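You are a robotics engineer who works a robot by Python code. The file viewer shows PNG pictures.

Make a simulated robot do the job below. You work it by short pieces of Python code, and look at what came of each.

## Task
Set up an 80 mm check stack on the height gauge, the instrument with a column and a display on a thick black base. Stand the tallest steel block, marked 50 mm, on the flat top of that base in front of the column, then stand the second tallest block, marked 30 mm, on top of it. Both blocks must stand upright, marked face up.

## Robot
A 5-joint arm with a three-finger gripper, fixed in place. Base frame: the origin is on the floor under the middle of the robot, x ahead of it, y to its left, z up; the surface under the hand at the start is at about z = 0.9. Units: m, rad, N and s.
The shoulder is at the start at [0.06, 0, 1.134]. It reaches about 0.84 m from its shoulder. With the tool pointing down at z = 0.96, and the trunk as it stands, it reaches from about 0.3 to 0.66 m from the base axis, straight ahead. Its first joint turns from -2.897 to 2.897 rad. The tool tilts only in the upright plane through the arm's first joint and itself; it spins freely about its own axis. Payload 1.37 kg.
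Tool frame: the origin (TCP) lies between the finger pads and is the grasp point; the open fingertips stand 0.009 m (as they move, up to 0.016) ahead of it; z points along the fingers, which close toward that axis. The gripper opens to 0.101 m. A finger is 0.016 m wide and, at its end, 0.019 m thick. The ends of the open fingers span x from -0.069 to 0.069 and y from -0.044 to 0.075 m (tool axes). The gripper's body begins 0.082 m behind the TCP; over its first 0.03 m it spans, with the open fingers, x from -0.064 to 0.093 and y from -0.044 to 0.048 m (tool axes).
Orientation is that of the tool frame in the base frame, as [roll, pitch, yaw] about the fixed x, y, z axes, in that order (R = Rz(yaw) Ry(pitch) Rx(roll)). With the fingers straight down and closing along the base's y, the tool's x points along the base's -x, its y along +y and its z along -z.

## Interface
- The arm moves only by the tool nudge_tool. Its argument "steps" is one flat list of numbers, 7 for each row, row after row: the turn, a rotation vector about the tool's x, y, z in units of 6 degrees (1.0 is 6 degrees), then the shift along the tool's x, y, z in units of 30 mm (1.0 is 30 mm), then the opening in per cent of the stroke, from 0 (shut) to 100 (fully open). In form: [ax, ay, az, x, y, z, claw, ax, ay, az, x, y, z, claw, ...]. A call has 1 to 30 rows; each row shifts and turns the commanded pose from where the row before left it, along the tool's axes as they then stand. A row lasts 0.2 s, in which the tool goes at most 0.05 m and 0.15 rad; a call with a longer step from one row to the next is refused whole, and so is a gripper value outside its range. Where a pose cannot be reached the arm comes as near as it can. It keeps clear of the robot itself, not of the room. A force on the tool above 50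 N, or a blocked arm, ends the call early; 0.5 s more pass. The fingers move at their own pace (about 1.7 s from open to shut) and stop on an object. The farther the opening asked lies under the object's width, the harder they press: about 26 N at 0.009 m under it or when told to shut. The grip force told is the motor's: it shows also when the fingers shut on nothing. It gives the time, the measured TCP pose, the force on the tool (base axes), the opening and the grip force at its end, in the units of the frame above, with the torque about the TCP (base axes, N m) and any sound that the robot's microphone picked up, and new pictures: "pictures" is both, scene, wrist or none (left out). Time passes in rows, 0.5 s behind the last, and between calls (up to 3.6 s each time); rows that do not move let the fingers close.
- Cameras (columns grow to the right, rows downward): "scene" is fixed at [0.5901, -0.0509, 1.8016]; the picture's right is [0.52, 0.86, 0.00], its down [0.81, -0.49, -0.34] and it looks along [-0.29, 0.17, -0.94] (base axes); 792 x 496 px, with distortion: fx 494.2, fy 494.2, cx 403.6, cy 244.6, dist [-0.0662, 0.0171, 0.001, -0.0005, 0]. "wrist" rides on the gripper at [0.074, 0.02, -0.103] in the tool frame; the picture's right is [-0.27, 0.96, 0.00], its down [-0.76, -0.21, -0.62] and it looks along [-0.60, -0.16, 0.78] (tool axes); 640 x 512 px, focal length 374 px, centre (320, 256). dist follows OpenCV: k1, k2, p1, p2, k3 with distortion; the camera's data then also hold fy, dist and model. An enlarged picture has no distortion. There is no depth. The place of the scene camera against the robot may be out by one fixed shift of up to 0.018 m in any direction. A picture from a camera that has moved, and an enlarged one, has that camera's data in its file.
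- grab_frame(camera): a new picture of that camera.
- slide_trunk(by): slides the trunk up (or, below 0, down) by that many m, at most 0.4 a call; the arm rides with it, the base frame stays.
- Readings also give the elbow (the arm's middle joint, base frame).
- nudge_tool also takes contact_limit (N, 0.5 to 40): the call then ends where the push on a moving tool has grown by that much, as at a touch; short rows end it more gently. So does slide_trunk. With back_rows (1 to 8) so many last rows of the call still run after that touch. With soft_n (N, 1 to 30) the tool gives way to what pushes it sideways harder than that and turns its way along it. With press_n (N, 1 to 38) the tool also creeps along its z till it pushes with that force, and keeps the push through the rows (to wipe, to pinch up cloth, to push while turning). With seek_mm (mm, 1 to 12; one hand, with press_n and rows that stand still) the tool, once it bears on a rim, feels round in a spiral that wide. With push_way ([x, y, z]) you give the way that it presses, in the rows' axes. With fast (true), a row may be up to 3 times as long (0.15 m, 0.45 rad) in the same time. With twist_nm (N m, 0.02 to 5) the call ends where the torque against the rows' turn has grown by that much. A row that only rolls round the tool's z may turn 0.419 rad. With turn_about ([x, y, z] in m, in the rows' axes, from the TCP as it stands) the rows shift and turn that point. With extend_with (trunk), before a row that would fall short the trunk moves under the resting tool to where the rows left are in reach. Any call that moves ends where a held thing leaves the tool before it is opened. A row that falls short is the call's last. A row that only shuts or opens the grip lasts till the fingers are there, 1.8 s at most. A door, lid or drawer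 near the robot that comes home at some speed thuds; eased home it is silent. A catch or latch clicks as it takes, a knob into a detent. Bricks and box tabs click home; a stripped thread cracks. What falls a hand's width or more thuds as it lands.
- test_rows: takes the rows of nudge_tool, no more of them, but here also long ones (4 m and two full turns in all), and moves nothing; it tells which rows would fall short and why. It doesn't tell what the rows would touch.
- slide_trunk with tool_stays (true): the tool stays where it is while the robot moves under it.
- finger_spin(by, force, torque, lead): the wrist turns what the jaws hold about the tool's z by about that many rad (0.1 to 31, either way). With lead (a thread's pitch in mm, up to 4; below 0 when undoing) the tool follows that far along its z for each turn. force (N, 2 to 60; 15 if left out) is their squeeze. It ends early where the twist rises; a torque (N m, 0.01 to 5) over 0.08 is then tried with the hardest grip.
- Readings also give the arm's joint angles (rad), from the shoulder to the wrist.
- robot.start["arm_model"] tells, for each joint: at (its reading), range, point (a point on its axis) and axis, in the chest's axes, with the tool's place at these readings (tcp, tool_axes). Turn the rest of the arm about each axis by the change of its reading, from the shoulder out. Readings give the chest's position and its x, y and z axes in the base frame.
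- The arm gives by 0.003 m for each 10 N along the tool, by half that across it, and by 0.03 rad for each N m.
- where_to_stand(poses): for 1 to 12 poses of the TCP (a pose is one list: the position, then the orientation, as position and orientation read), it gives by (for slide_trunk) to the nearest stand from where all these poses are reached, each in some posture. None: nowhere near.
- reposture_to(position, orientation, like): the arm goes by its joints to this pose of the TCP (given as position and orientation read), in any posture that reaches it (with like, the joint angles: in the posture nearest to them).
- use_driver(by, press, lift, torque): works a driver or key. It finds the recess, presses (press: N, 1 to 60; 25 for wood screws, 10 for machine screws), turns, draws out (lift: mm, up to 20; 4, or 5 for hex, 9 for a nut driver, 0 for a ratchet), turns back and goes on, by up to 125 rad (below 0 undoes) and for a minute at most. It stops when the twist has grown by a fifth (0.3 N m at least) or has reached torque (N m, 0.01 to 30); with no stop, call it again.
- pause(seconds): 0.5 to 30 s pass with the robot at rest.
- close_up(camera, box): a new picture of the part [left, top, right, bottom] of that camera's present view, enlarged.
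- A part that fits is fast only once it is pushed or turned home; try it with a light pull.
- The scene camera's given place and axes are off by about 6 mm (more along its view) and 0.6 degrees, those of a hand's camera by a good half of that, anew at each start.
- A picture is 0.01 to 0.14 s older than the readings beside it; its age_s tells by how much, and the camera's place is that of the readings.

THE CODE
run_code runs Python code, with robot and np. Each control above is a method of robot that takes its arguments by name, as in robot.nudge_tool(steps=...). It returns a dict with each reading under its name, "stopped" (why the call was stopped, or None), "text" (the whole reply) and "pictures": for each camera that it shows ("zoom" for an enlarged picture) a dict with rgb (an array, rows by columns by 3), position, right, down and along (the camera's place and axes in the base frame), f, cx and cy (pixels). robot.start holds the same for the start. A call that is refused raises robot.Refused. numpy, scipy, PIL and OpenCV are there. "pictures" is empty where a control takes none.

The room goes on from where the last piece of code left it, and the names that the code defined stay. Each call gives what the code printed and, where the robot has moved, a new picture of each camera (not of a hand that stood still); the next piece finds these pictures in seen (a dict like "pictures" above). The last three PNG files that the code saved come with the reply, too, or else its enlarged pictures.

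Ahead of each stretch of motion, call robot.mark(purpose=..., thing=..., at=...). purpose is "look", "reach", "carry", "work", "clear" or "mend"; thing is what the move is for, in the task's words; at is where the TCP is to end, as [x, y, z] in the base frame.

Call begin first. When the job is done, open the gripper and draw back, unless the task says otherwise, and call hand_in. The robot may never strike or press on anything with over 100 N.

Request:
begin()

```text
The code runs in /workdir/runs/start0.
time: 0.0
position: [0.3987, 0.1767, 1.2275]
orientation: [-3.141, 0.0, 3.14]
force: [0.3, -0.1, -0.1]
wrist_torque: [0.02, -0.01, 0.0]
opening: 0.0985
grasp_force: 0.2
joint angles: [-0.475, 0.244, 0.0, 1.424, 0.0, 1.475, 0.476]
elbow: [0.1637, 0.0528, 1.4507]
trunk travel left (down, up): [-0.533, 0.057]
chest position: [-0.0002, 0.0018, 1.1347]
chest axes: [[1.0, -0.0002, 0.0003], [0.0002, 1.0, -0.0011], [-0.0003, 0.0011, 1.0]]
at 0 s; pictures: scene, wrist
```

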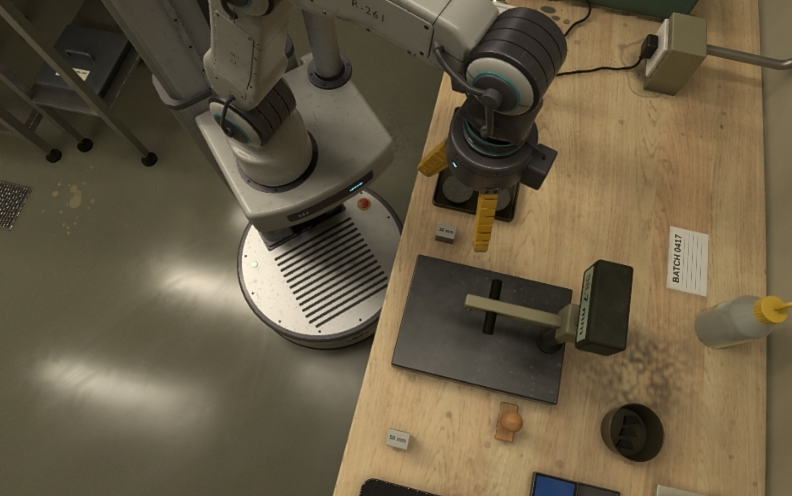

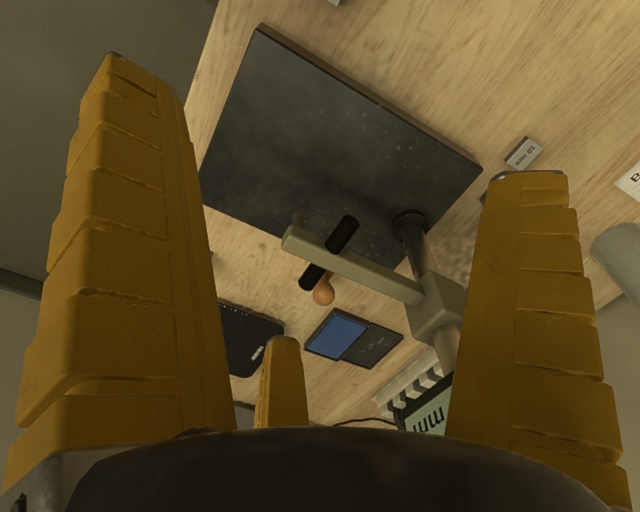

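```python
import json
s=robot.start
print(s.keys())
print(s['arm_model'])
for k,p in s['pictures'].items():
    print(k,{a:(b if a!='rgb' else b.shape) for a,b in p.items()})
from PIL import Image
def zoom(cam,box,name):
    r=robot.close_up(camera=cam,box=box)
    p=r['pictures']['zoom']
    Image.fromarray(p['rgb']).save(name)
    print(name,{a:(b if a!='rgb' else b.shape) for a,b in p.items()})
    return p
z1=zoom('scene',[380,210,660,420],'z1.png')
z2=zoom('scene',[360,410,440,470],'z2.png')
z3=zoom('scene',[405,205,485,265],'z3.png')
```

```text
dict_keys(['stopped', 'text', 'time', 'position', 'orientation', 'force', 'wrist_torque', 'opening', 'grasp_force', 'joint angles', 'elbow', 'trunk travel left (down, up)', 'chest position', 'chest axes', 'pictures', 'arm_model'])
{'at': [-0.47543, 0.24365, 0.0, 1.42401, 0.0, 1.47393, 0.47578], 'range': [[-2.86234, 2.86234], [-1.46608, 2.05949], [0.0, 0.0], [0.03491, 2.56563], [0.0, 0.0], [-2.00713, 2.00713], [-3.00197, 3.00197]], 'point': [[0.0603, -0.0011, -0.1563], [0.0604, -0.0013, 0.0001], [0.0821, 0.0098, 0.0984], [0.1631, 0.0512, 0.3194], [0.2407, 0.0911, 0.3462], [0.399, 0.1727, 0.3289], [0.399, 0.1728, 0.2589]], 'axis': [[-0.0003, 0.0011, -1.0], [-0.4578, 0.8891, 0.0011], [0.0, 0.0, 0.0], [-0.4578, 0.8891, 0.0011], [0.0, 0.0, 0.0], [-0.4578, 0.8891, 0.0011], [-0.0003, 0.0011, -1.0]], 'slides': [False, False, False, False, False, False, False], 'tcp': [0.399, 0.173, 0.094], 'tool_axes': [[-1.0, 0.0003, 0.0003], [0.0003, 1.0, 0.0011], [-0.0003, 0.0011, -1.0]]}
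scene {'position': array([ 0.5901, -0.0509,  1.8016]), 'right': array([0.5158, 0.8567, 0.    ]), 'down': array([ 0.8062, -0.4853, -0.3384]), 'along': array([-0.2899,  0.1745, -0.941 ]), 'f': 494.2, 'cx': 403.6, 'cy': 244.6, 'fy': 494.2, 'dist': array([-0.0662,  0.0171,  0.001 , -0.0005,  0.    ]), 'model': 'radial', 'age_s': 0.027, 'rgb': (496, 792, 3)}
wrist {'position': array([0.3238, 0.1969, 1.3313]), 'right': array([ 0.2662,  0.964 , -0.0019]), 'down': array([ 0.7558, -0.2075,  0.621 ]), 'along': array([ 0.5982, -0.1667, -0.7839]), 'f': 373.8, 'cx': 320.0, 'cy': 256.0, 'age_s': 0.052, 'rgb': (512, 640, 3)}
z1.png {'position': array([ 0.5901, -0.0509,  1.8016]), 'right': array([0.5158, 0.8567, 0.    ]), 'down': array([ 0.8062, -0.4853, -0.3384]), 'along': array([-0.2899,  0.1745, -0.941 ]), 'f': 1145.1, 'cx': 118.8, 'cy': 82.0, 'age_s': 0.027, 'rgb': (498, 792, 3)}
z2.png {'position': array([ 0.5901, -0.0509,  1.8016]), 'right': array([0.5158, 0.8567, 0.    ]), 'down': array([ 0.8062, -0.4853, -0.3384]), 'along': array([-0.2899,  0.1745, -0.941 ]), 'f': 3988.8, 'cx': 425.0, 'cy': -1343.9, 'age_s': 0.027, 'rgb': (498, 792, 3)}
z3.png {'position': array([ 0.5901, -0.0509,  1.8016]), 'right': array([0.5158, 0.8567, 0.    ]), 'down': array([ 0.8062, -0.4853, -0.3384]), 'along': array([-0.2899,  0.1745, -0.941 ]), 'f': 4096.9, 'cx': 52.0, 'cy': 328.9, 'age_s': 0.027, 'rgb': (498, 792, 3)}
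at 0 s; pictures: z1.png, z2.png, z3.png
```

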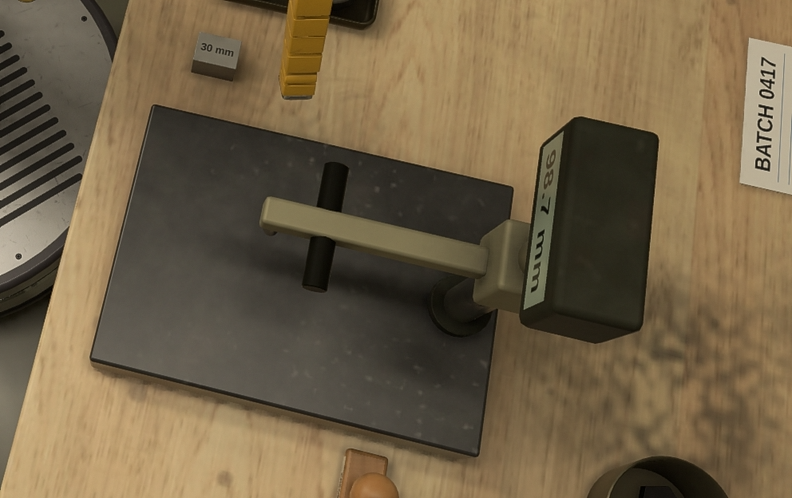

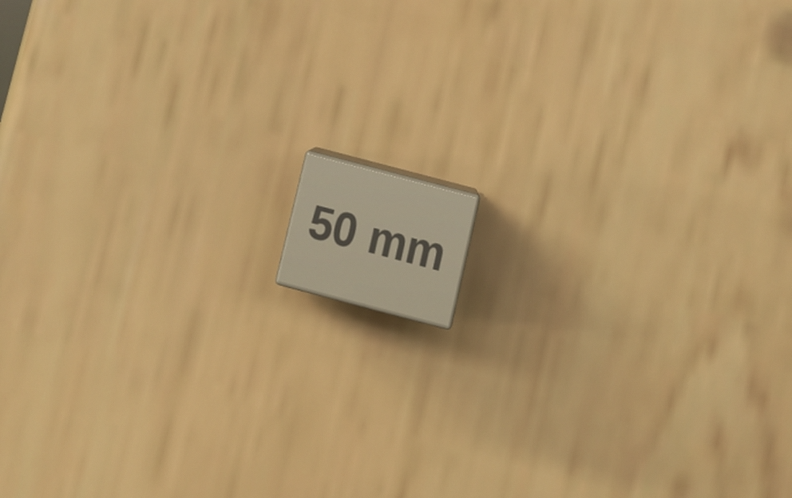

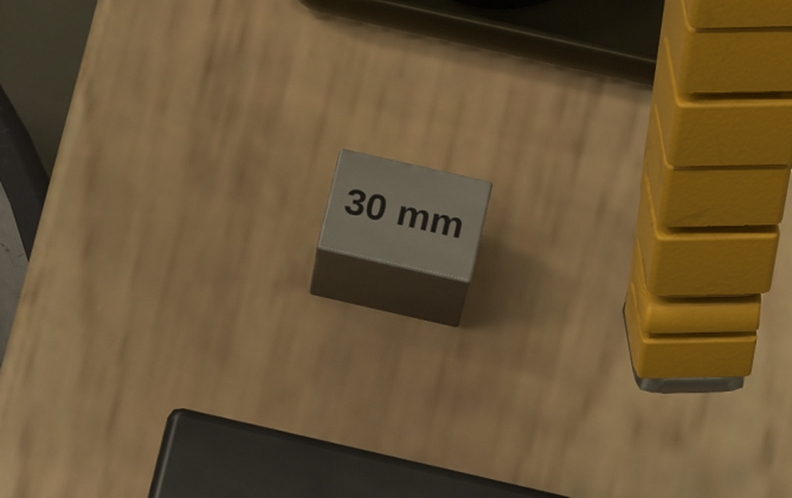

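```python
w1=zoom('wrist',[180,0,500,300],'w1.png')
w2=zoom('wrist',[480,110,570,190],'w2.png')
w3=zoom('wrist',[260,180,480,360],'w3.png')
```

```text
w1.png {'position': array([0.3238, 0.1969, 1.3313]), 'right': array([ 0.2662,  0.964 , -0.0019]), 'down': array([ 0.7558, -0.2075,  0.621 ]), 'along': array([ 0.5982, -0.1667, -0.7839]), 'f': 638.0, 'cx': 285.9, 'cy': 436.9, 'age_s': 0.052, 'rgb': (512, 640, 3)}
w2.png {'position': array([0.3238, 0.1969, 1.3313]), 'right': array([ 0.2662,  0.964 , -0.0019]), 'down': array([ 0.7558, -0.2075,  0.621 ]), 'along': array([ 0.5982, -0.1667, -0.7839]), 'f': 2392.6, 'cx': -992.0, 'cy': 934.4, 'age_s': 0.052, 'rgb': (512, 640, 3)}
w3.png {'position': array([0.3238, 0.1969, 1.3313]), 'right': array([ 0.2662,  0.964 , -0.0019]), 'down': array([ 0.7558, -0.2075,  0.621 ]), 'along': array([ 0.5982, -0.1667, -0.7839]), 'f': 1063.4, 'cx': 177.8, 'cy': 216.2, 'age_s': 0.052, 'rgb': (512, 640, 3)}
at 0 s; pictures: w1.png, w2.png, w3.png
```

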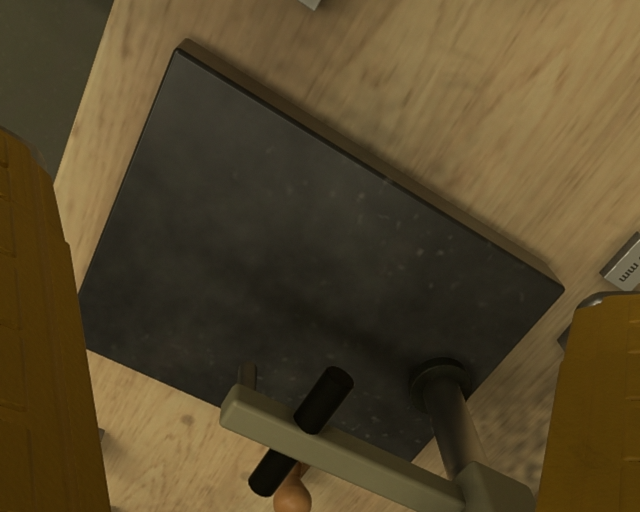

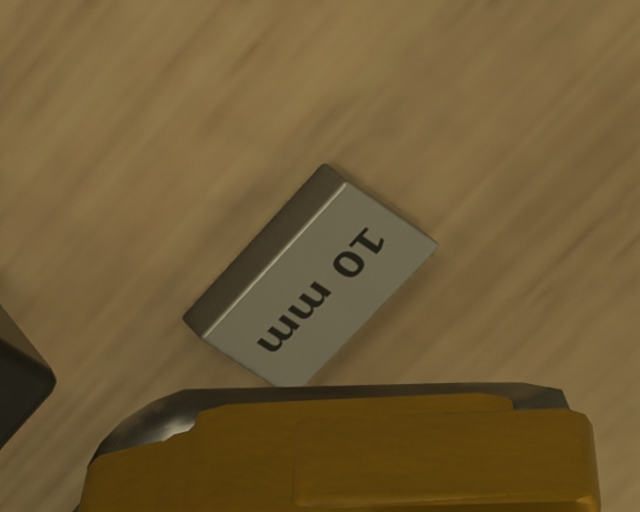

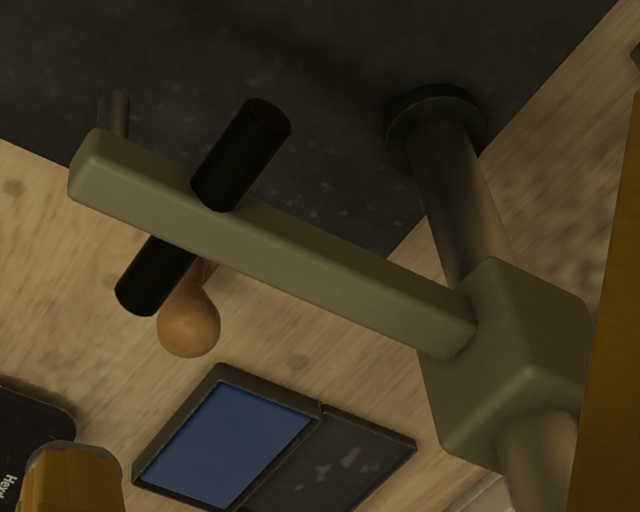

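```python
import cv2
from scipy.spatial.transform import Rotation as Ro
np.set_printoptions(precision=4,suppress=True)
def ray(p,u,v):
    if 'dist' in p:
        K=np.array([[p['f'],0,p['cx']],[0,p['fy'],p['cy']],[0,0,1]])
        x,y=cv2.undistortPoints(np.array([[[u,v]]],float),K,np.array(p['dist']))[0,0]
    else:
        x=(u-p['cx'])/p['f'];y=(v-p['cy'])/p['f']
    d=x*p['right']+y*p['down']+p['along']
    return np.array(p['position']),d/np.linalg.norm(d)
def onz(p,u,v,z):
    o,d=ray(p,u,v);return o+d*(z-o[2])/d[2]
def tri(*obs):
    A=np.zeros((3,3));b=np.zeros(3);rs=[]
    for p,u,v in obs:
        o,d=ray(p,u,v);M=np.eye(3)-np.outer(d,d);A+=M;b+=M@o;rs.append((o,M))
    X=np.linalg.solve(A,b)
    return X,[round(float(np.linalg.norm(M@(X-o))),4) for o,M in rs]
def proj(p,X):
    d=np.array(X)-p['position'];z=d@p['along']
    x,y=d@p['right']/z,d@p['down']/z
    if 'dist' in p:
        k1,k2,p1,p2,k3=p['dist'];r2=x*x+y*y;k=1+k1*r2+k2*r2*r2
        x,y=x*k+2*p1*x*y+p2*(r2+2*x*x),y*k+p1*(r2+2*y*y)+2*p2*x*y
    return np.array([p['cx']+p['f']*x,p['cy']+p['f']*y])
print('A',tri((z1,153,105),(w1,177,48)))
print('B',tri((z1,513,187),(w1,564,289)))
print('arm tip top near',tri((z1,267,198),(w3,93,157)))
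print('arm tip top far',tri((z1,261,222),(w3,70,195)))
print('handle end near',tri((z1,337,166),(w3,267,117)))
print('stamp',tri((z1,375,497),(w3,189,326)))
print('arm root',tri((z1,487,247),(w3,476,331)))
for z in (0.92,0.93):
  print(z,[onz(z1,u,v,z) for u,v in [(153,105),(513,187),(479,455),(91,358)]])
c50=[(306,152),(479,195),(451,328),(276,283)]
c30=[(342,150),(492,182),(471,281),(318,248)]
for c,p,z in((c50,z2,.95),(c30,z3,.93)):
    P=np.array([onz(p,u,v,z) for u,v in c]);print(P,P.mean(0),np.linalg.norm(np.roll(P,-1,0)-P,axis=1),[np.degrees(np.arctan2(*(P[(i+1)%4]-P[i])[1::-1])) for i in range(4)])
print(onz(z3,311,293,.9),onz(z3,459,326,.9))
```

```text
A (array([0.3542, 0.1251, 0.9311]), [0.0018, 0.0018])
B (array([0.5556, 0.3276, 0.9328]), [0.0012, 0.0012])
arm tip top near (array([0.4864, 0.1248, 1.0812]), [0.0015, 0.0015])
arm tip top far (array([0.4977, 0.1134, 1.0806]), [0.002, 0.002])
handle end near (array([0.4906, 0.1765, 1.0756]), [0.0003, 0.0003])
stamp (array([0.6846, 0.102 , 0.9486]), [0.0003, 0.0003])
arm root (array([0.5844, 0.2249, 1.0835]), [0.0001, 0.0001])
0.92 [array([0.3498, 0.1261, 0.92  ]), array([0.5553, 0.3345, 0.92  ]), array([0.7033, 0.1889, 0.92  ]), array([ 0.4969, -0.0192,  0.92  ])]
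0.93 [array([0.3526, 0.1241, 0.93  ]), array([0.5557, 0.3301, 0.93  ]), array([0.702 , 0.1861, 0.93  ]), array([ 0.498 , -0.0196,  0.93  ])]
[[ 0.5878 -0.0773  0.95  ]
 [ 0.6124 -0.0518  0.95  ]
 [ 0.6305 -0.0692  0.95  ]
 [ 0.6056 -0.0947  0.95  ]] [ 0.6091 -0.0732  0.95  ] [0.0355 0.0251 0.0356 0.0249] [np.float64(45.8765683298561), np.float64(-44.00863803047562), np.float64(-134.41617941972592), np.float64(135.75805945360085)]
[[0.3185 0.1903 0.93  ]
 [0.3429 0.2155 0.93  ]
 [0.3607 0.1982 0.93  ]
 [0.3361 0.1727 0.93  ]] [0.3396 0.1942 0.93  ] [0.0351 0.0248 0.0355 0.0248] [np.float64(45.90917612987219), np.float64(-44.18284879842901), np.float64(-134.1137638171549), np.float64(134.87492828836457)]
[0.336 0.173 0.9  ] [0.3608 0.1982 0.9   ]
at 0 s; pictures: none, as the robot has not moved
```

```python
z4=zoom('scene',[395,90,585,260],'z4.png')
w4=zoom('wrist',[240,0,360,70],'w4.png')
z5=zoom('scene',[330,350,550,496],'z5.png')
print(proj(z4,[0.3238,0.1969,1.3313]),proj(z4,[0.3987,0.1767,1.2275]),proj(z4,[0.3987,0.1767,1.2275+.082]),proj(z4,[0.3987,0.1767,1.2275+.112]))
print(onz(w1,313,10,.93))
```

```text
z4.png {'position': array([ 0.5901, -0.0509,  1.8016]), 'right': array([0.5158, 0.8567, 0.    ]), 'down': array([ 0.8062, -0.4853, -0.3384]), 'along': array([-0.2899,  0.1745, -0.941 ]), 'f': 1426.0, 'cx': 142.3, 'cy': 453.5, 'age_s': 0.027, 'rgb': (498, 792, 3)}
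w4.png {'position': array([0.3238, 0.1969, 1.3313]), 'right': array([ 0.2662,  0.964 , -0.0019]), 'down': array([ 0.7558, -0.2075,  0.621 ]), 'along': array([ 0.5982, -0.1667, -0.7839]), 'f': 1993.8, 'cx': 426.7, 'cy': 1365.3, 'age_s': 0.052, 'rgb': (512, 640, 3)}
z5.png {'position': array([ 0.5901, -0.0509,  1.8016]), 'right': array([0.5158, 0.8567, 0.    ]), 'down': array([ 0.8062, -0.4853, -0.3384]), 'along': array([-0.2899,  0.1745, -0.941 ]), 'f': 1631.8, 'cx': 272.3, 'cy': -349.2, 'age_s': 0.027, 'rgb': (498, 792, 3)}
[332.0962   8.2212] [358.3232 295.3202] [388.1812 202.5778] [401.2769 161.901 ]
[0.3585 0.2013 0.93  ]
at 0 s; pictures: z4.png, w4.png, z5.png
```

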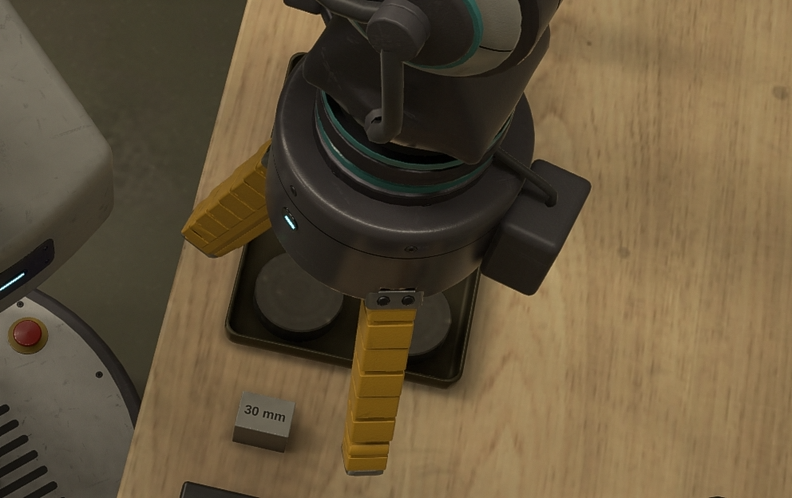

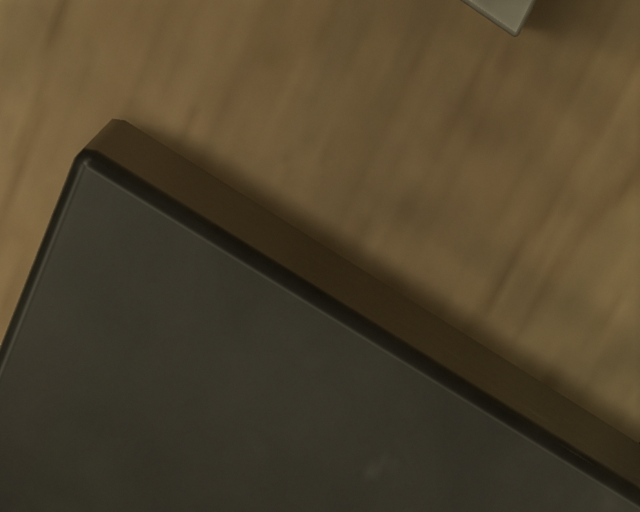

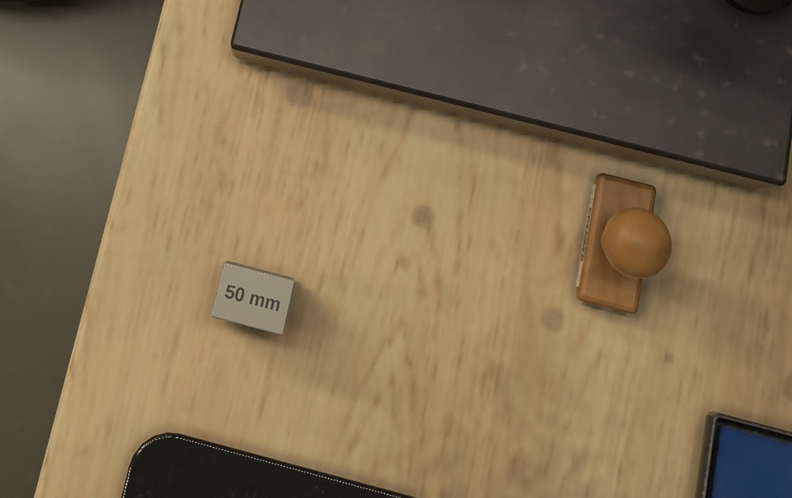

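```python
print('box',[onz(z4,u,v,z)-np.array([0.3987,0.1767,1.2275]) for u,v,z in [(532,294,1.32),(483,272,1.32),(590,180,1.35),(540,160,1.35)]])
print('tray',onz(z4,232,336,.915),onz(z4,455,382,.915))
state=dict(robot.start)
def Rof(phi):  # tool y azimuth in deg, fingers down
    a=np.radians(phi);y=np.array([np.cos(a),np.sin(a),0]);z=np.array([0,0,-1.]);return np.c_[np.cross(y,z),y,z]
def cur():
    return np.array(state['position'],float),Ro.from_euler('xyz',state['orientation']).as_matrix()
def phi_of(R): return np.degrees(np.arctan2(R[1,1],R[0,1]))
def rows_from(p0,phi0,pts):
    rows=[];p=np.array(p0,float);ph=phi0
    for q,f,c in pts:
        R=Rof(ph);d=R.T@(np.array(q)-p)
        rows+= [0,0,-(f-ph)/6,*(d/0.03),float(c)]
        p=np.array(q,float);ph=f
    return [float(x) for x in rows]
def bez(P,t):
    P=[np.array(x,float) for x in P]
    while len(P)>1:P=[(1-t)*a+t*b for a,b in zip(P,P[1:])]
    return P[0]
def ease(n,a=0.25):
    t=(np.arange(n)+.5)/n;v=np.minimum(1,np.minimum(t,1-t)/a);return np.cumsum(v)/v.sum()
def curve(P,n,phi0,phi1,c0,c1,turn=(0,1)):
    T=np.linspace(0,1,400);Q=np.array([bez(P,t) for t in T]);S=np.r_[0,np.cumsum(np.linalg.norm(np.diff(Q,axis=0),axis=1))];S/=S[-1]
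    out=[]
    for s in ease(n):
        k=np.clip((s-turn[0])/(turn[1]-turn[0]),0,1)
        out.append((bez(P,np.interp(s,S,T)),phi0+(phi1-phi0)*k,c0+(c1-c0)*s))
    return out
def go(rows,**k):
    global state
    r=robot.nudge_tool(steps=rows,**k);state=r;print(r['text']);return r
p0,R0=cur();ph0=phi_of(R0)
PH=135.7
tgt=np.array([0.608,-0.0715,1.02])-0.0059*Rof(PH)[:,1]
pts=curve([p0,p0+(tgt-p0)*[.5,.5,0.05],tgt+[0,0,.12],tgt],14,ph0,PH,98,75)
for q in pts:print(q)
rows=rows_from(p0,ph0,pts)
print(robot.test_rows(steps=rows+[0,0,0,0,0,3,75])['text'])
```

```text
box [array([0.0639, 0.0192, 0.0925]), array([0.047 , 0.0089, 0.0925]), array([0.0457, 0.049 , 0.1225]), array([0.0297, 0.0384, 0.1225])]
tray [0.2756 0.2097 0.915 ] [0.3817 0.3201 0.915 ]
(array([0.4024, 0.1723, 1.2271]), np.float64(90.52754837822609), np.float64(97.6891891891892))
(array([0.4135, 0.1592, 1.2256]), np.float64(92.38395049966886), np.float64(96.75675675675676))
(array([0.4318, 0.1375, 1.2221]), np.float64(95.4779540354068), np.float64(95.20270270270271))
(array([0.4574, 0.1074, 1.215 ]), np.float64(99.8095589854399), np.float64(93.02702702702703))
(array([0.4825, 0.0777, 1.2052]), np.float64(104.14116393547302), np.float64(90.85135135135135))
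(array([0.5071, 0.0486, 1.1926]), np.float64(108.47276888550613), np.float64(88.67567567567568))
(array([0.5309, 0.0204, 1.1768]), np.float64(112.80437383553925), np.float64(86.5))
(array([ 0.5536, -0.0063,  1.1573]), np.float64(117.13597878557236), np.float64(84.32432432432432))
(array([ 0.5744, -0.031 ,  1.1335]), np.float64(121.46758373560547), np.float64(82.14864864864865))
(array([ 0.5924, -0.0522,  1.1046]), np.float64(125.79918868563858), np.float64(79.97297297297297))
(array([ 0.6056, -0.0678,  1.0702]), np.float64(130.1307936356717), np.float64(77.79729729729729))
(array([ 0.6109, -0.0741,  1.0428]), np.float64(133.22479717140965), np.float64(76.24324324324324))
(array([ 0.6121, -0.0755,  1.0257]), np.float64(135.0811992928524), np.float64(75.3108108108108))
(array([ 0.6122, -0.0756,  1.02  ]), np.float64(135.7), np.float64(75.0))
every row is in reach
at 0 s; pictures: scene, wrist
```

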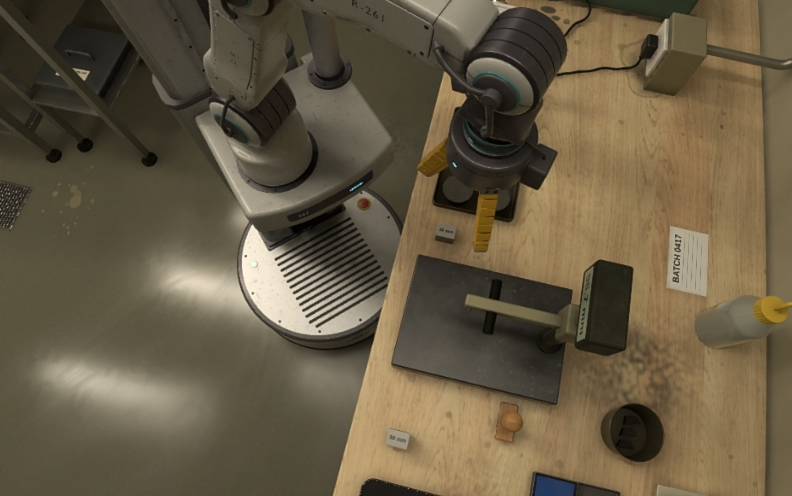

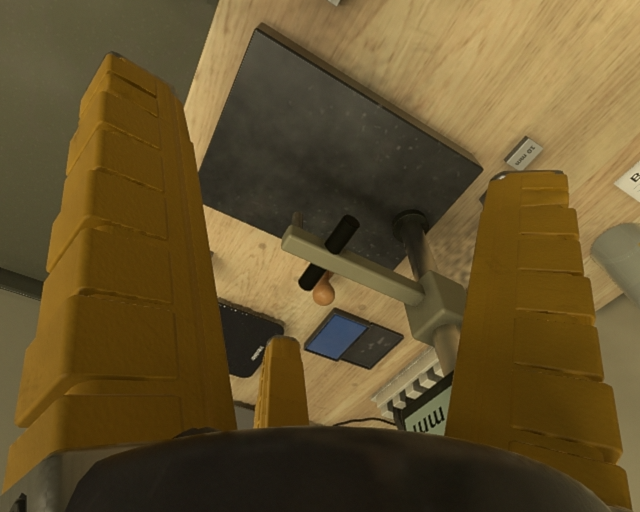

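```python
robot.mark(purpose='reach',thing='steel block marked 50 mm',at=[0.612,-0.076,0.94])
r=go(rows,pictures='both')
cmd=(tgt.copy(),PH)
wA=r['pictures']['wrist'];sA=r['pictures']['scene']
c=proj(wA,[0.608,-0.0715,.94]);print(c)
w5=zoom('wrist',[int(c[0]-100),max(0,int(c[1]-80)),int(c[0]+100),max(0,int(c[1]-80))+160],'w5.png')
```

```text
time: 3.8
position: [0.6121, -0.0765, 1.0213]
orientation: [3.139, 0.0, -2.34]
force: [0.0, -0.1, -1.0]
wrist_torque: [0.03, -0.02, 0.01]
opening: 0.0734
grasp_force: 1.9
joint angles: [0.14, 0.956, 0.0, 0.911, 0.0, 1.278, -0.941]
elbow: [0.3526, -0.0406, 1.2984]
joints allow a turn about the tool's z of: [3.84, -1.92]
trunk travel left (down, up): [-0.533, 0.057]
chest position: [0.0011, 0.0007, 1.1337]
chest axes: [[1.0, 0.0, -0.0005], [0.0, 1.0, -0.0005], [0.0005, 0.0005, 1.0]]
[328.5962 141.7962]
w5.png {'position': array([ 0.5483, -0.1125,  1.1265]), 'right': array([-0.5079,  0.8614,  0.0032]), 'down': array([0.6783, 0.3976, 0.6179]), 'along': array([ 0.531 ,  0.3161, -0.7862]), 'f': 1196.3, 'cx': 294.4, 'cy': 624.0, 'age_s': 0.039, 'rgb': (512, 640, 3)}
at 4 s; pictures: scene, wrist, w5.png
```

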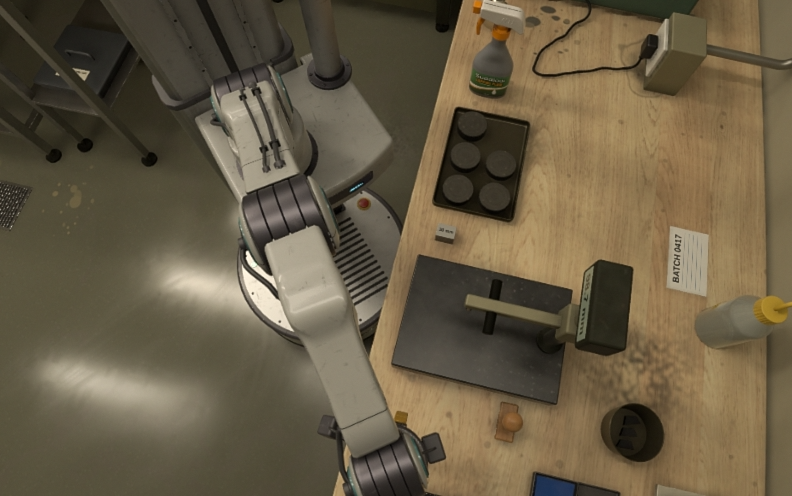

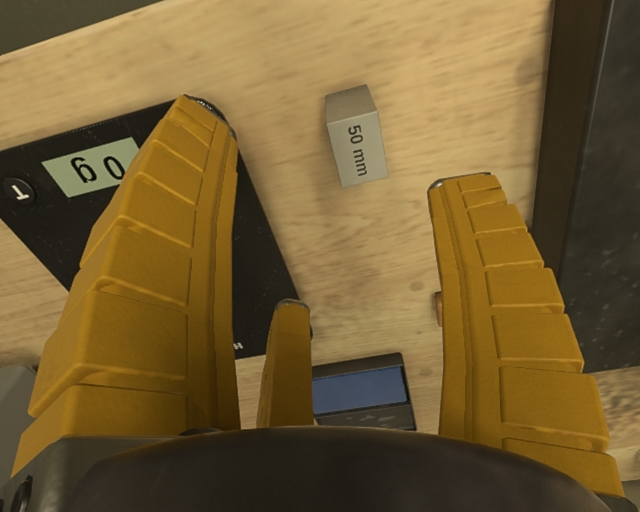

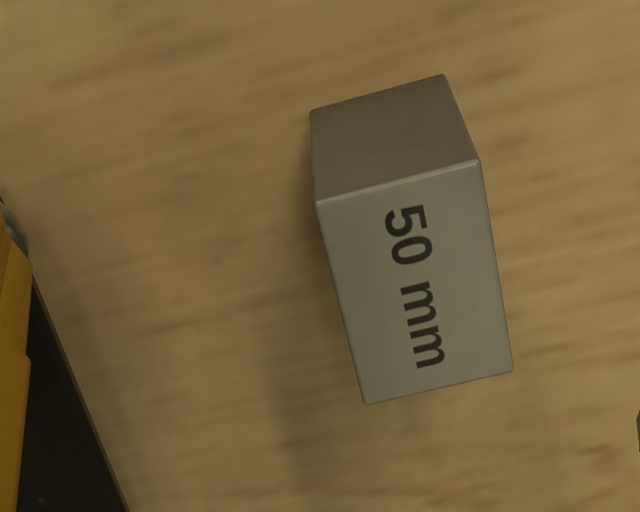

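```python
from scipy.optimize import least_squares
top=[(481,160),(514,371),(364,406),(315,203)]
bot=[(444,73),None,None,(309,111)]
for z in (.945,.95,.955):
    P=np.array([onz(w5,u,v,z) for u,v in top]);print(z,P.mean(0),np.linalg.norm(np.roll(P,-1,0)-P,axis=1),[round(np.degrees(np.arctan2(*(P[(i+1)%4]-P[i])[1::-1])),1) for i in range(4)])
for a,b in zip(c50,top):print(tri((z2,*a),(w5,*b)))
def corners(x,y,z,yaw,L,W):
    u=np.array([np.cos(yaw),np.sin(yaw),0]);n=np.array([-np.sin(yaw),np.cos(yaw),0]);c=np.array([x,y,z])
    return [c-u*L/2+n*W/2,c+u*L/2+n*W/2,c+u*L/2-n*W/2,c-u*L/2-n*W/2]
def fit(p,top,bot,H,x0,LW=None):
    def f(x):
        C=corners(*x[:4],*(LW or x[4:6]));e=[]
        for c,t,b in zip(C,top,bot):
            if t:e+=list(proj(p,c)-t)
            if b:e+=list(proj(p,c-[0,0,H])-b)
        return e
    s=least_squares(f,x0 if LW else x0+[.035,.025],x_scale=.01);return s.x,np.degrees(s.x[3]),np.abs(s.fun).max()
print(fit(w5,top,bot,.05,[.608,-.07,.95,.8]))
print(fit(w5,top,bot,.05,[.608,-.07,.95,.8],(.035,.025)))
w6=zoom('wrist',[480,0,640,400],'w6.png')
w7=zoom('wrist',[150,60,530,364],'w7.png')
```

```text
0.945 [ 0.6031 -0.0566  0.945 ] [0.0352 0.0254 0.0352 0.0253] [np.float64(44.9), np.float64(-44.9), np.float64(-135.3), np.float64(135.0)]
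0.95 [ 0.6016 -0.0581  0.95  ] [0.0342 0.0247 0.0343 0.0246] [np.float64(44.9), np.float64(-44.9), np.float64(-135.3), np.float64(135.0)]
0.955 [ 0.6001 -0.0597  0.955 ] [0.0332 0.024  0.0333 0.0239] [np.float64(44.9), np.float64(-44.9), np.float64(-135.3), np.float64(135.0)]
(array([ 0.5818, -0.0729,  0.9773]), [0.007, 0.007])
(array([ 0.6062, -0.0477,  0.9649]), [0.0072, 0.0072])
(array([ 0.6246, -0.0632,  0.9583]), [0.008, 0.008])
(array([ 0.5997, -0.0878,  0.9647]), [0.0083, 0.0083])
(array([ 0.6029, -0.0569,  0.9458,  0.787 ,  0.035 ,  0.0252]), np.float64(45.08920993469381), np.float64(1.3560934698404026))
(array([ 0.6028, -0.0571,  0.9464,  0.7871]), np.float64(45.09773141424068), np.float64(1.3272303785953454))
w6.png {'position': array([ 0.5483, -0.1125,  1.1265]), 'right': array([-0.5079,  0.8614,  0.0032]), 'down': array([0.6783, 0.3976, 0.6179]), 'along': array([ 0.531 ,  0.3161, -0.7862]), 'f': 478.5, 'cx': 230.4, 'cy': 327.7, 'age_s': 0.039, 'rgb': (512, 640, 3)}
w7.png {'position': array([ 0.5483, -0.1125,  1.1265]), 'right': array([-0.5079,  0.8614,  0.0032]), 'down': array([0.6783, 0.3976, 0.6179]), 'along': array([ 0.531 ,  0.3161, -0.7862]), 'f': 629.6, 'cx': 286.3, 'cy': 330.1, 'age_s': 0.039, 'rgb': (512, 640, 3)}
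at 4 s; pictures: w6.png, w7.png
```

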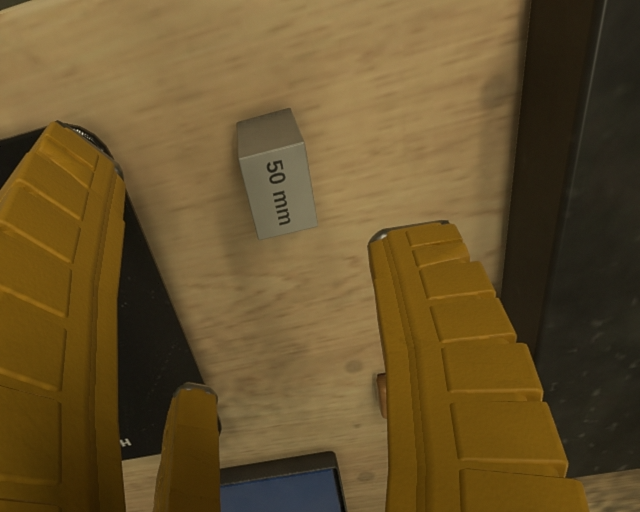

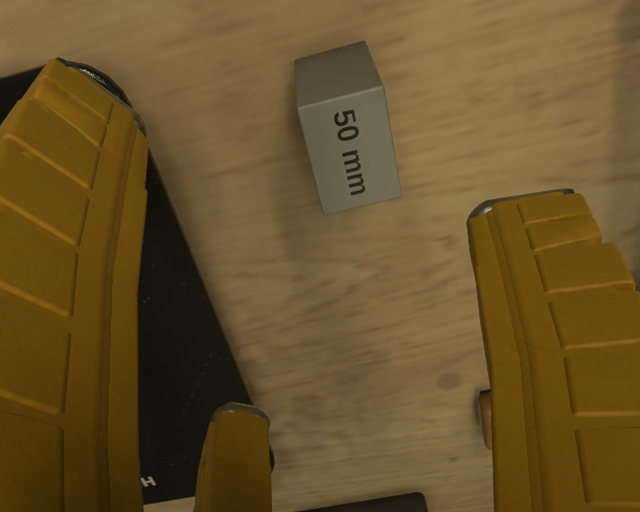

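```python
f1=zoom('wrist',[130,80,260,184],'f1.png')
f2=zoom('wrist',[415,155,545,259],'f2.png')
f3=zoom('wrist',[245,285,335,357],'f3.png')
```

```text
f1.png {'position': array([ 0.5483, -0.1125,  1.1265]), 'right': array([-0.5079,  0.8614,  0.0032]), 'down': array([0.6783, 0.3976, 0.6179]), 'along': array([ 0.531 ,  0.3161, -0.7862]), 'f': 1840.4, 'cx': 935.4, 'cy': 866.5, 'age_s': 0.039, 'rgb': (512, 640, 3)}
f2.png {'position': array([ 0.5483, -0.1125,  1.1265]), 'right': array([-0.5079,  0.8614,  0.0032]), 'down': array([0.6783, 0.3976, 0.6179]), 'along': array([ 0.531 ,  0.3161, -0.7862]), 'f': 1840.4, 'cx': -467.7, 'cy': 497.2, 'age_s': 0.039, 'rgb': (512, 640, 3)}
f3.png {'position': array([ 0.5483, -0.1125,  1.1265]), 'right': array([-0.5079,  0.8614,  0.0032]), 'down': array([0.6783, 0.3976, 0.6179]), 'along': array([ 0.531 ,  0.3161, -0.7862]), 'f': 2658.4, 'cx': 533.3, 'cy': -206.2, 'age_s': 0.039, 'rgb': (512, 640, 3)}
at 4 s; pictures: f1.png, f2.png, f3.png
```

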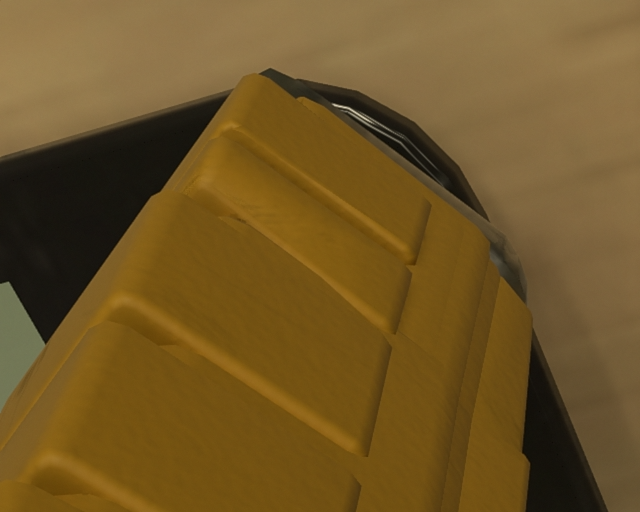

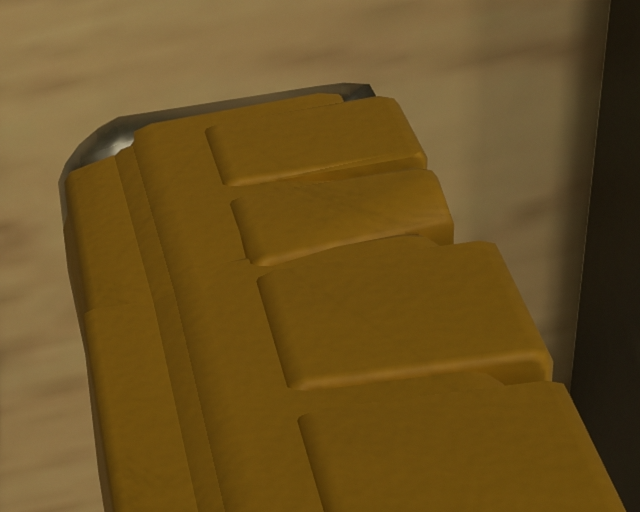

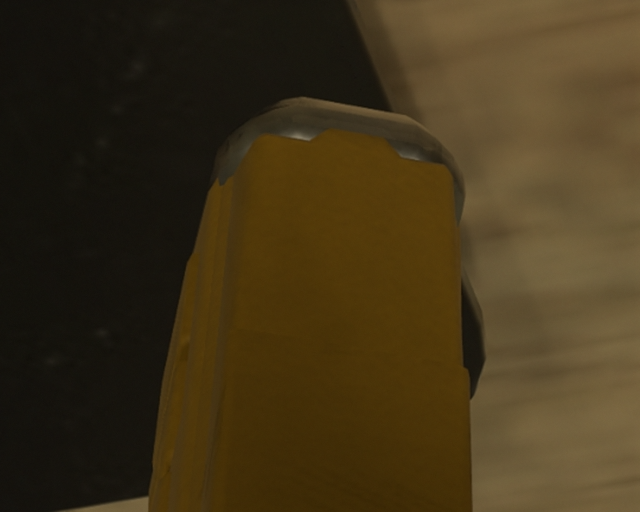

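```python
g1=zoom('scene',[380,245,520,380],'g1.png')
g2=zoom('scene',[500,275,600,410],'g2.png')
g3=zoom('scene',[450,275,530,340],'g3.png')
```

```text
g1.png {'position': array([ 0.5901, -0.0509,  1.8016]), 'right': array([0.5158, 0.8567, 0.    ]), 'down': array([ 0.8062, -0.4853, -0.3384]), 'along': array([-0.2899,  0.1745, -0.941 ]), 'f': 1808.5, 'cx': 224.5, 'cy': -1.4, 'age_s': 0.048, 'rgb': (498, 792, 3)}
g2.png {'position': array([ 0.5901, -0.0509,  1.8016]), 'right': array([0.5158, 0.8567, 0.    ]), 'down': array([ 0.8062, -0.4853, -0.3384]), 'along': array([-0.2899,  0.1745, -0.941 ]), 'f': 1788.3, 'cx': -140.6, 'cy': -110.2, 'age_s': 0.048, 'rgb': (498, 792, 3)}
g3.png {'position': array([ 0.5901, -0.0509,  1.8016]), 'right': array([0.5158, 0.8567, 0.    ]), 'down': array([ 0.8062, -0.4853, -0.3384]), 'along': array([-0.2899,  0.1745, -0.941 ]), 'f': 3754.2, 'cx': -264.1, 'cy': -231.3, 'age_s': 0.048, 'rgb': (498, 792, 3)}
at 4 s; pictures: g1.png, g2.png, g3.png
```

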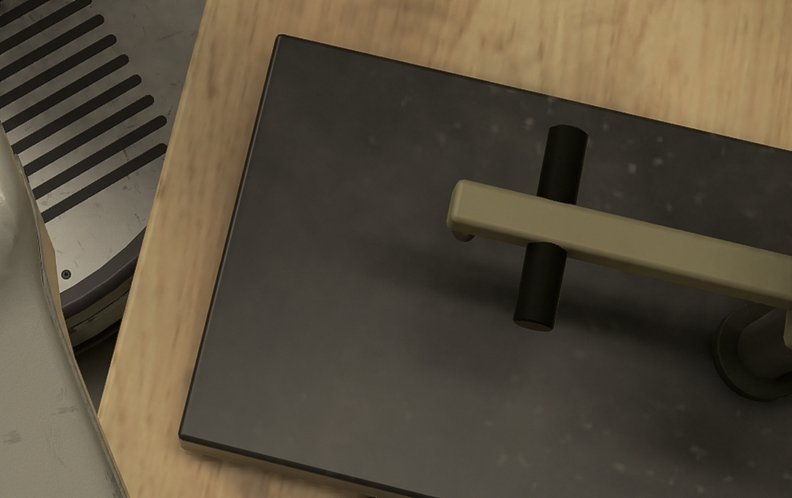

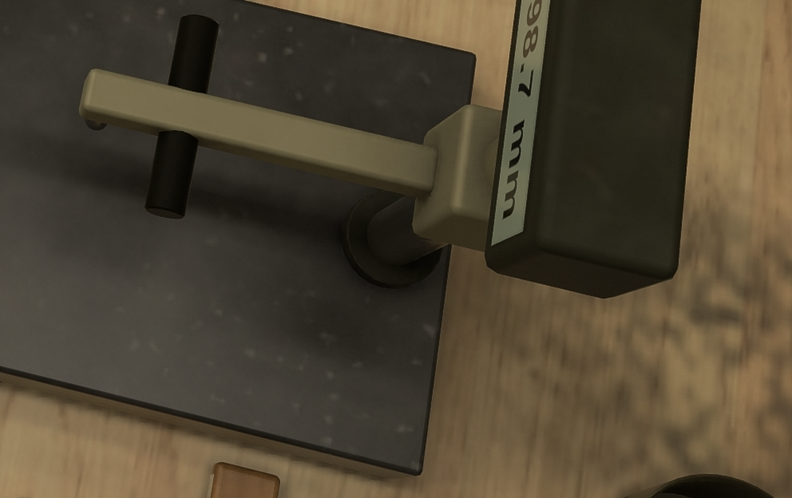

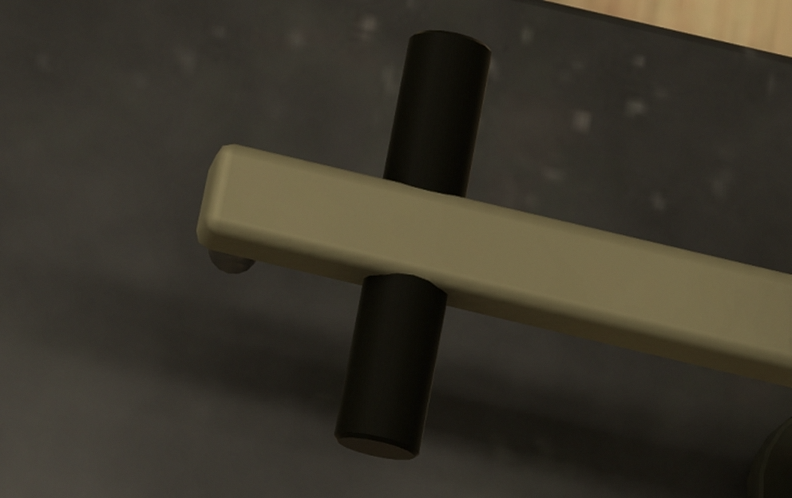

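```python
def pose_of(r): return np.array(r['position'],float),Ro.from_euler('xyz',r['orientation']).as_matrix()
T0=pose_of(robot.start);TA=pose_of(state)
for p,T in((w1,T0),(w5,TA)):
    print(T[1].T@(p['position']-T[0]),T[1].T@p['right'],T[1].T@p['along'])
def corrS(p,x):
    q=dict(p);R=Ro.from_rotvec(x[3:6]).as_matrix();q['position']=p['position']+x[:3]
    for k in('right','down','along'):q[k]=R@p[k]
    return q
def corrW(p,T,x):
    return corrS(p,np.r_[T[1]@x[:3],T[1]@x[3:6]])
names={};x0=[]
def add(n,v):
    names[n]=slice(len(x0),len(x0)+len(v));x0.extend(v)
add('S',[0]*6);add('W',[0]*6);add('zt',[.9]);add('b50',[.603,-.057,.787]);add('b30',[.338,.197,.79]);add('LW',[.035,.025])
add('g',[.527,.157,.93,.79,.28,.2]);add('d0',[0]*6);add('dA',[0]*6)
FF=[[(f1,-30,1,431,203),(f2,90,-1,206,129)],[(f1,-30,1,411,272),(f2,90,-1,232,202)],[(f1,-30,1,391,345),(f2,90,-1,258,279)],[(f1,-30,1,360,485),(f2,90,-1,299,418)],
[(f1,-30,1,532,315),(f2,90,-1,66,178),(f3,210,1,256,140),(f3,210,-1,451,170)],[(f1,-30,1,529,460),(f2,90,-1,87,313),(f3,210,1,232,330),(f3,210,-1,468,370)]]
for i in range(len(FF)):add('F%d'%i,[.04,.008,0.])
PT=[[('S',g3,226,149),('0',w3,93,157)],[('S',g3,207,228),('0',w3,72,195)],[('S',g2,436,148),('0',w3,476,331)],[('S',z5,637,243),('0',w3,189,326)],[('S',g3,451,44),('0',w3,267,117)]]
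for i in range(len(PT)):add('P%d'%i,list(tri(*[o[1:] for o in PT[i]])[0]))
extra=[]
def res(x,show=False):
    V={n:x[s] for n,s in names.items()};e=[]
    def cam(k,p):
        if k=='S':return corrS(p,V['S'])
        return corrS(corrW(p,TT[k],V['W']),V['d'+k])
    def ob(k,p,X,uv,sg=.5):
        sc=p['f']/(494.2 if k=='S' else 373.8);d=(proj(cam(k,p),X)-uv)/sc
        if show:print(k,uv,d.round(2))
        e.extend(d/sg)
    def ln(k,p,X,Y,uv,sg=.7):
        q=cam(k,p);o,d=ray(q,*uv);n=np.cross(X-o,Y-o);n/=np.linalg.norm(n);v=n@d*374
        if show:print('line',k,uv,round(v,2))
        e.append(v/sg)
    zt=V['zt'][0]
    C=corners(*V['b50'][:2],zt+.05,V['b50'][2],*V['LW'])
    for c,a,t,b in zip(C,c50,top,bot):
        ob('S',z2,c,a,.3);ob('A',w5,c,t)
        if b:ob('A',w5,c-[0,0,.05],b)
    C=corners(*V['b30'][:2],zt+.03,V['b30'][2],*V['LW'])
    for c,a in zip(C,c30):ob('S',z3,c,a,.3)
    ob('S',z3,C[3]-[0,0,.03],(310,294),.3);ob('S',z3,C[2]-[0,0,.03],(459,326),.3);ob('0',w4,C[2],(517,37))
    G=corners(*V['g'])
    ob('S',g1,G[0],(277,33));ob('S',g2,G[1],(477,52));ob('S',g2,G[2],(422,475));ob('S',g1,G[3],(178,437))
    ob('0',w4,G[0],(82,150));ob('0',w4,np.r_[G[0][:2],zt],(116,115));ob('0',w1,G[1],(566,289),.8)
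    ln('A',w6,G[2],G[3],(603,0),1.5);ln('A',w6,G[2],G[3],(540,355),1.5)
    ln('A',w6,np.r_[G[2][:2],zt],np.r_[G[3][:2],zt],(531,0));ln('A',f2,np.r_[G[2][:2],zt],np.r_[G[3][:2],zt],(571,380))
    for i,F in enumerate(FF):
        r_,t_,z_=V['F%d'%i]
        for p,az,sg,u,v in F:
            a=np.radians(az);X=TA[0]+TA[1]@np.array([r_*np.cos(a)-sg*t_*np.sin(a),r_*np.sin(a)+sg*t_*np.cos(a),z_])
            d=(proj(corrW(p,TA,V['W']),X)-(u,v))/(p['f']/373.8)
            if show:print('F',i,az,d.round(2))
            e.extend(d/1.0)
        e.append((t_-.008)/.001)
    for i,Pp in enumerate(PT):
        for k,p,u,v in Pp:ob(k,p,V['P%d'%i],(u,v),1.)
    for fn in extra:fn(V,ob,ln,e)
    e.extend(V['S']/[.011,.011,.013,.008,.008,.008]);e.extend(V['W']/[.003,.003,.003,.005,.005,.005])
    for k in TT:e.extend(V['d'+k]/[.0007,.0007,.0007,.002,.002,.002])
    return np.array(e)
TT={'0':T0,'A':TA}
sol=least_squares(res,np.array(x0,float),x_scale=.01);res(sol.x,True)
sd=np.sqrt(np.diag(np.linalg.inv(sol.jac.T@sol.jac)))
for n,s_ in names.items():print(n,sol.x[s_],sd[s_])
```

```text
[ 0.0749  0.02   -0.1038] [-0.2647  0.9644  0.0013] [-0.5985 -0.1653  0.784 ]
[ 0.0702  0.0211 -0.1051] [-0.2656  0.9641 -0.0007] [-0.5965 -0.1637  0.7858]
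S (306, 152) [ 0.21 -0.17]
A (481, 160) [-0.33  0.04]
A (444, 73) [ 0.01 -0.1 ]
S (479, 195) [0.04 0.09]
A (514, 371) [-0.01  0.04]
S (451, 328) [-0.2   0.15]
A (364, 406) [0.4  0.04]
S (276, 283) [0.   0.03]
A (315, 203) [-0.09  0.2 ]
A (309, 111) [ 0.16 -0.38]
S (342, 150) [-0.06 -0.21]
S (492, 182) [ 0.01 -0.13]
S (471, 281) [-0.07  0.04]
S (318, 248) [0.07 0.  ]
S (310, 294) [0.1  0.14]
S (459, 326) [-0.11  0.19]
0 (517, 37) [0.1 0. ]
S (277, 33) [ 0.33 -0.24]
S (477, 52) [-0.18  0.09]
S (422, 475) [-0.14 -0.14]
S (178, 437) [ 0.11 -0.14]
0 (82, 150) [ 0.02 -0.01]
0 (116, 115) [-0.3   0.12]
0 (566, 289) [0.65 0.19]
line A (603, 0) 0.33
line A (540, 355) 0.77
line A (531, 0) -0.03
line A (571, 380) 0.09
F 0 -30 [-0.02 -0.05]
F 0 90 [-0.04  0.06]
F 1 -30 [-0.01 -0.04]
F 1 90 [-0.02  0.04]
F 2 -30 [-0.02  0.07]
F 2 90 [ 0.02 -0.08]
F 3 -30 [ 0.03 -0.07]
F 3 90 [-0.    0.07]
F 4 -30 [0.55 0.32]
F 4 90 [ 0.43 -0.52]
F 4 210 [-0.24 -0.26]
F 4 210 [-0.2   0.44]
F 5 -30 [0.13 0.01]
F 5 90 [-0.05 -0.05]
F 5 210 [-0.67  0.02]
F 5 210 [-0.32 -0.  ]
S (226, 149) [-0.24  0.  ]
0 (93, 157) [0.13 0.04]
S (207, 228) [ 0.47 -0.  ]
0 (72, 195) [-0.26 -0.09]
S (436, 148) [-0.07  0.03]
0 (476, 331) [0.04 0.01]
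S (637, 243) [ 0.03 -0.  ]
0 (189, 326) [-0.03 -0.01]
S (451, 44) [-0.49  0.08]
0 (267, 117) [0.26 0.07]
S [-0.0074  0.0115 -0.0223 -0.0001  0.0036  0.0003] [0.0046 0.0039 0.0042 0.0047 0.0054 0.003 ]
W [ 0.0043 -0.0002 -0.0012 -0.0026  0.0007 -0.0005] [0.0021 0.0007 0.0029 0.0028 0.0028 0.0019]
zt [0.9] [0.0034]
b50 [ 0.5982 -0.0612  0.7889] [0.0018 0.0011 0.0053]
b30 [0.335  0.1996 0.7966] [0.0024 0.0013 0.0119]
LW [0.0344 0.0246] [0.0003 0.0002]
g [0.5189 0.1579 0.9444 0.7901 0.2781 0.1985] [0.0019 0.0011 0.0034 0.003  0.0013 0.0012]
d0 [ 0.0002  0.0002  0.0003  0.0004 -0.0012  0.0007] [0.0007 0.0007 0.0007 0.0019 0.0018 0.0018]
dA [-0.0002 -0.0002 -0.0003 -0.0008  0.001   0.0001] [0.0007 0.0007 0.0007 0.0019 0.0019 0.0019]
F0 [0.0495 0.0081 0.0053] [0.0014 0.0006 0.0046]
F1 [ 0.0485  0.008  -0.004 ] [0.0014 0.0006 0.0044]
F2 [ 0.0474  0.008  -0.0127] [0.0013 0.0006 0.0042]
F3 [ 0.0455  0.008  -0.0261] [0.0013 0.0006 0.0039]
F4 [0.0406 0.006  0.0069] [0.0011 0.0003 0.0044]
F5 [ 0.0379  0.0067 -0.0104] [0.0011 0.0003 0.004 ]
P0 [0.48   0.1284 1.0879] [0.0022 0.0012 0.0038]
P1 [0.4913 0.118  1.0874] [0.0022 0.0012 0.0038]
P2 [0.5751 0.2254 1.0904] [0.0022 0.0014 0.0038]
P3 [0.6703 0.1065 0.9615] [0.0022 0.0015 0.0046]
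P4 [0.484  0.1781 1.0818] [0.0023 0.0012 0.0039]
at 4 s; pictures: none, as the robot has not moved
```

```python
w0=robot.start['pictures']['wrist']
def crop(p,box,k,name):
    l,t,r_,b=box;im=Image.fromarray(p['rgb'][t:b,l:r_]).resize(((r_-l)*k,(b-t)*k),Image.BICUBIC);im.save(name)
    q=dict(p);q['f']=p['f']*k;q['cx']=(p['cx']-l)*k;q['cy']=(p['cy']-t)*k;q['rgb']=np.array(im);return q
h1=crop(w0,(70,40,200,144),5,'h1.png');h3=crop(w0,(245,325,325,389),8,'h3.png');h2=crop(w0,(470,160,600,264),5,'h2.png')
Wx=sol.x[names['W']]
mount=TA[1].T@(w5['position']-TA[0])+Wx[:3];print(mount)
Ax=np.array([TA[1].T@corrW(w5,TA,Wx)[k] for k in('right','down','along')]);print(Ax)
def toolcam(p,m=None):
    q=dict(p);q['position']=mount if m is None else m;q['right'],q['down'],q['along']=Ax;return q
def onside(p,u,v,az,sg,t=.008):
    o,d=ray(toolcam(p),u,v);a=np.radians(az);n=np.array([-np.sin(a),np.cos(a),0]);X=o+d*(sg*t-o@n)/(d@n)
    return np.array([X@[np.cos(a),np.sin(a),0],X[2]])
print(onside(w2,565,392,90,-1),onside(w2,594,420,90,-1),onside(w2,82,480,90,-1,.006),onside(w2,180,392,90,-1,.006),onside(w0,112,52,-30,1))
print(onside(f2,371,85,90,-1),onside(f1,268,69,-30,1))
```

```text
[ 0.0746  0.0209 -0.1063]
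[[-0.2651  0.9642 -0.003 ]
 [-0.758  -0.2104 -0.6174]
 [-0.596  -0.1613  0.7866]]
[ 0.0782 -0.0032] [ 0.0781 -0.006 ] [0.0583 0.002 ] [0.0652 0.0081] [ 0.0778 -0.0043]
[0.0604 0.006 ] [0.0606 0.0049]
at 4 s; pictures: h1.png, h3.png, h2.png
```

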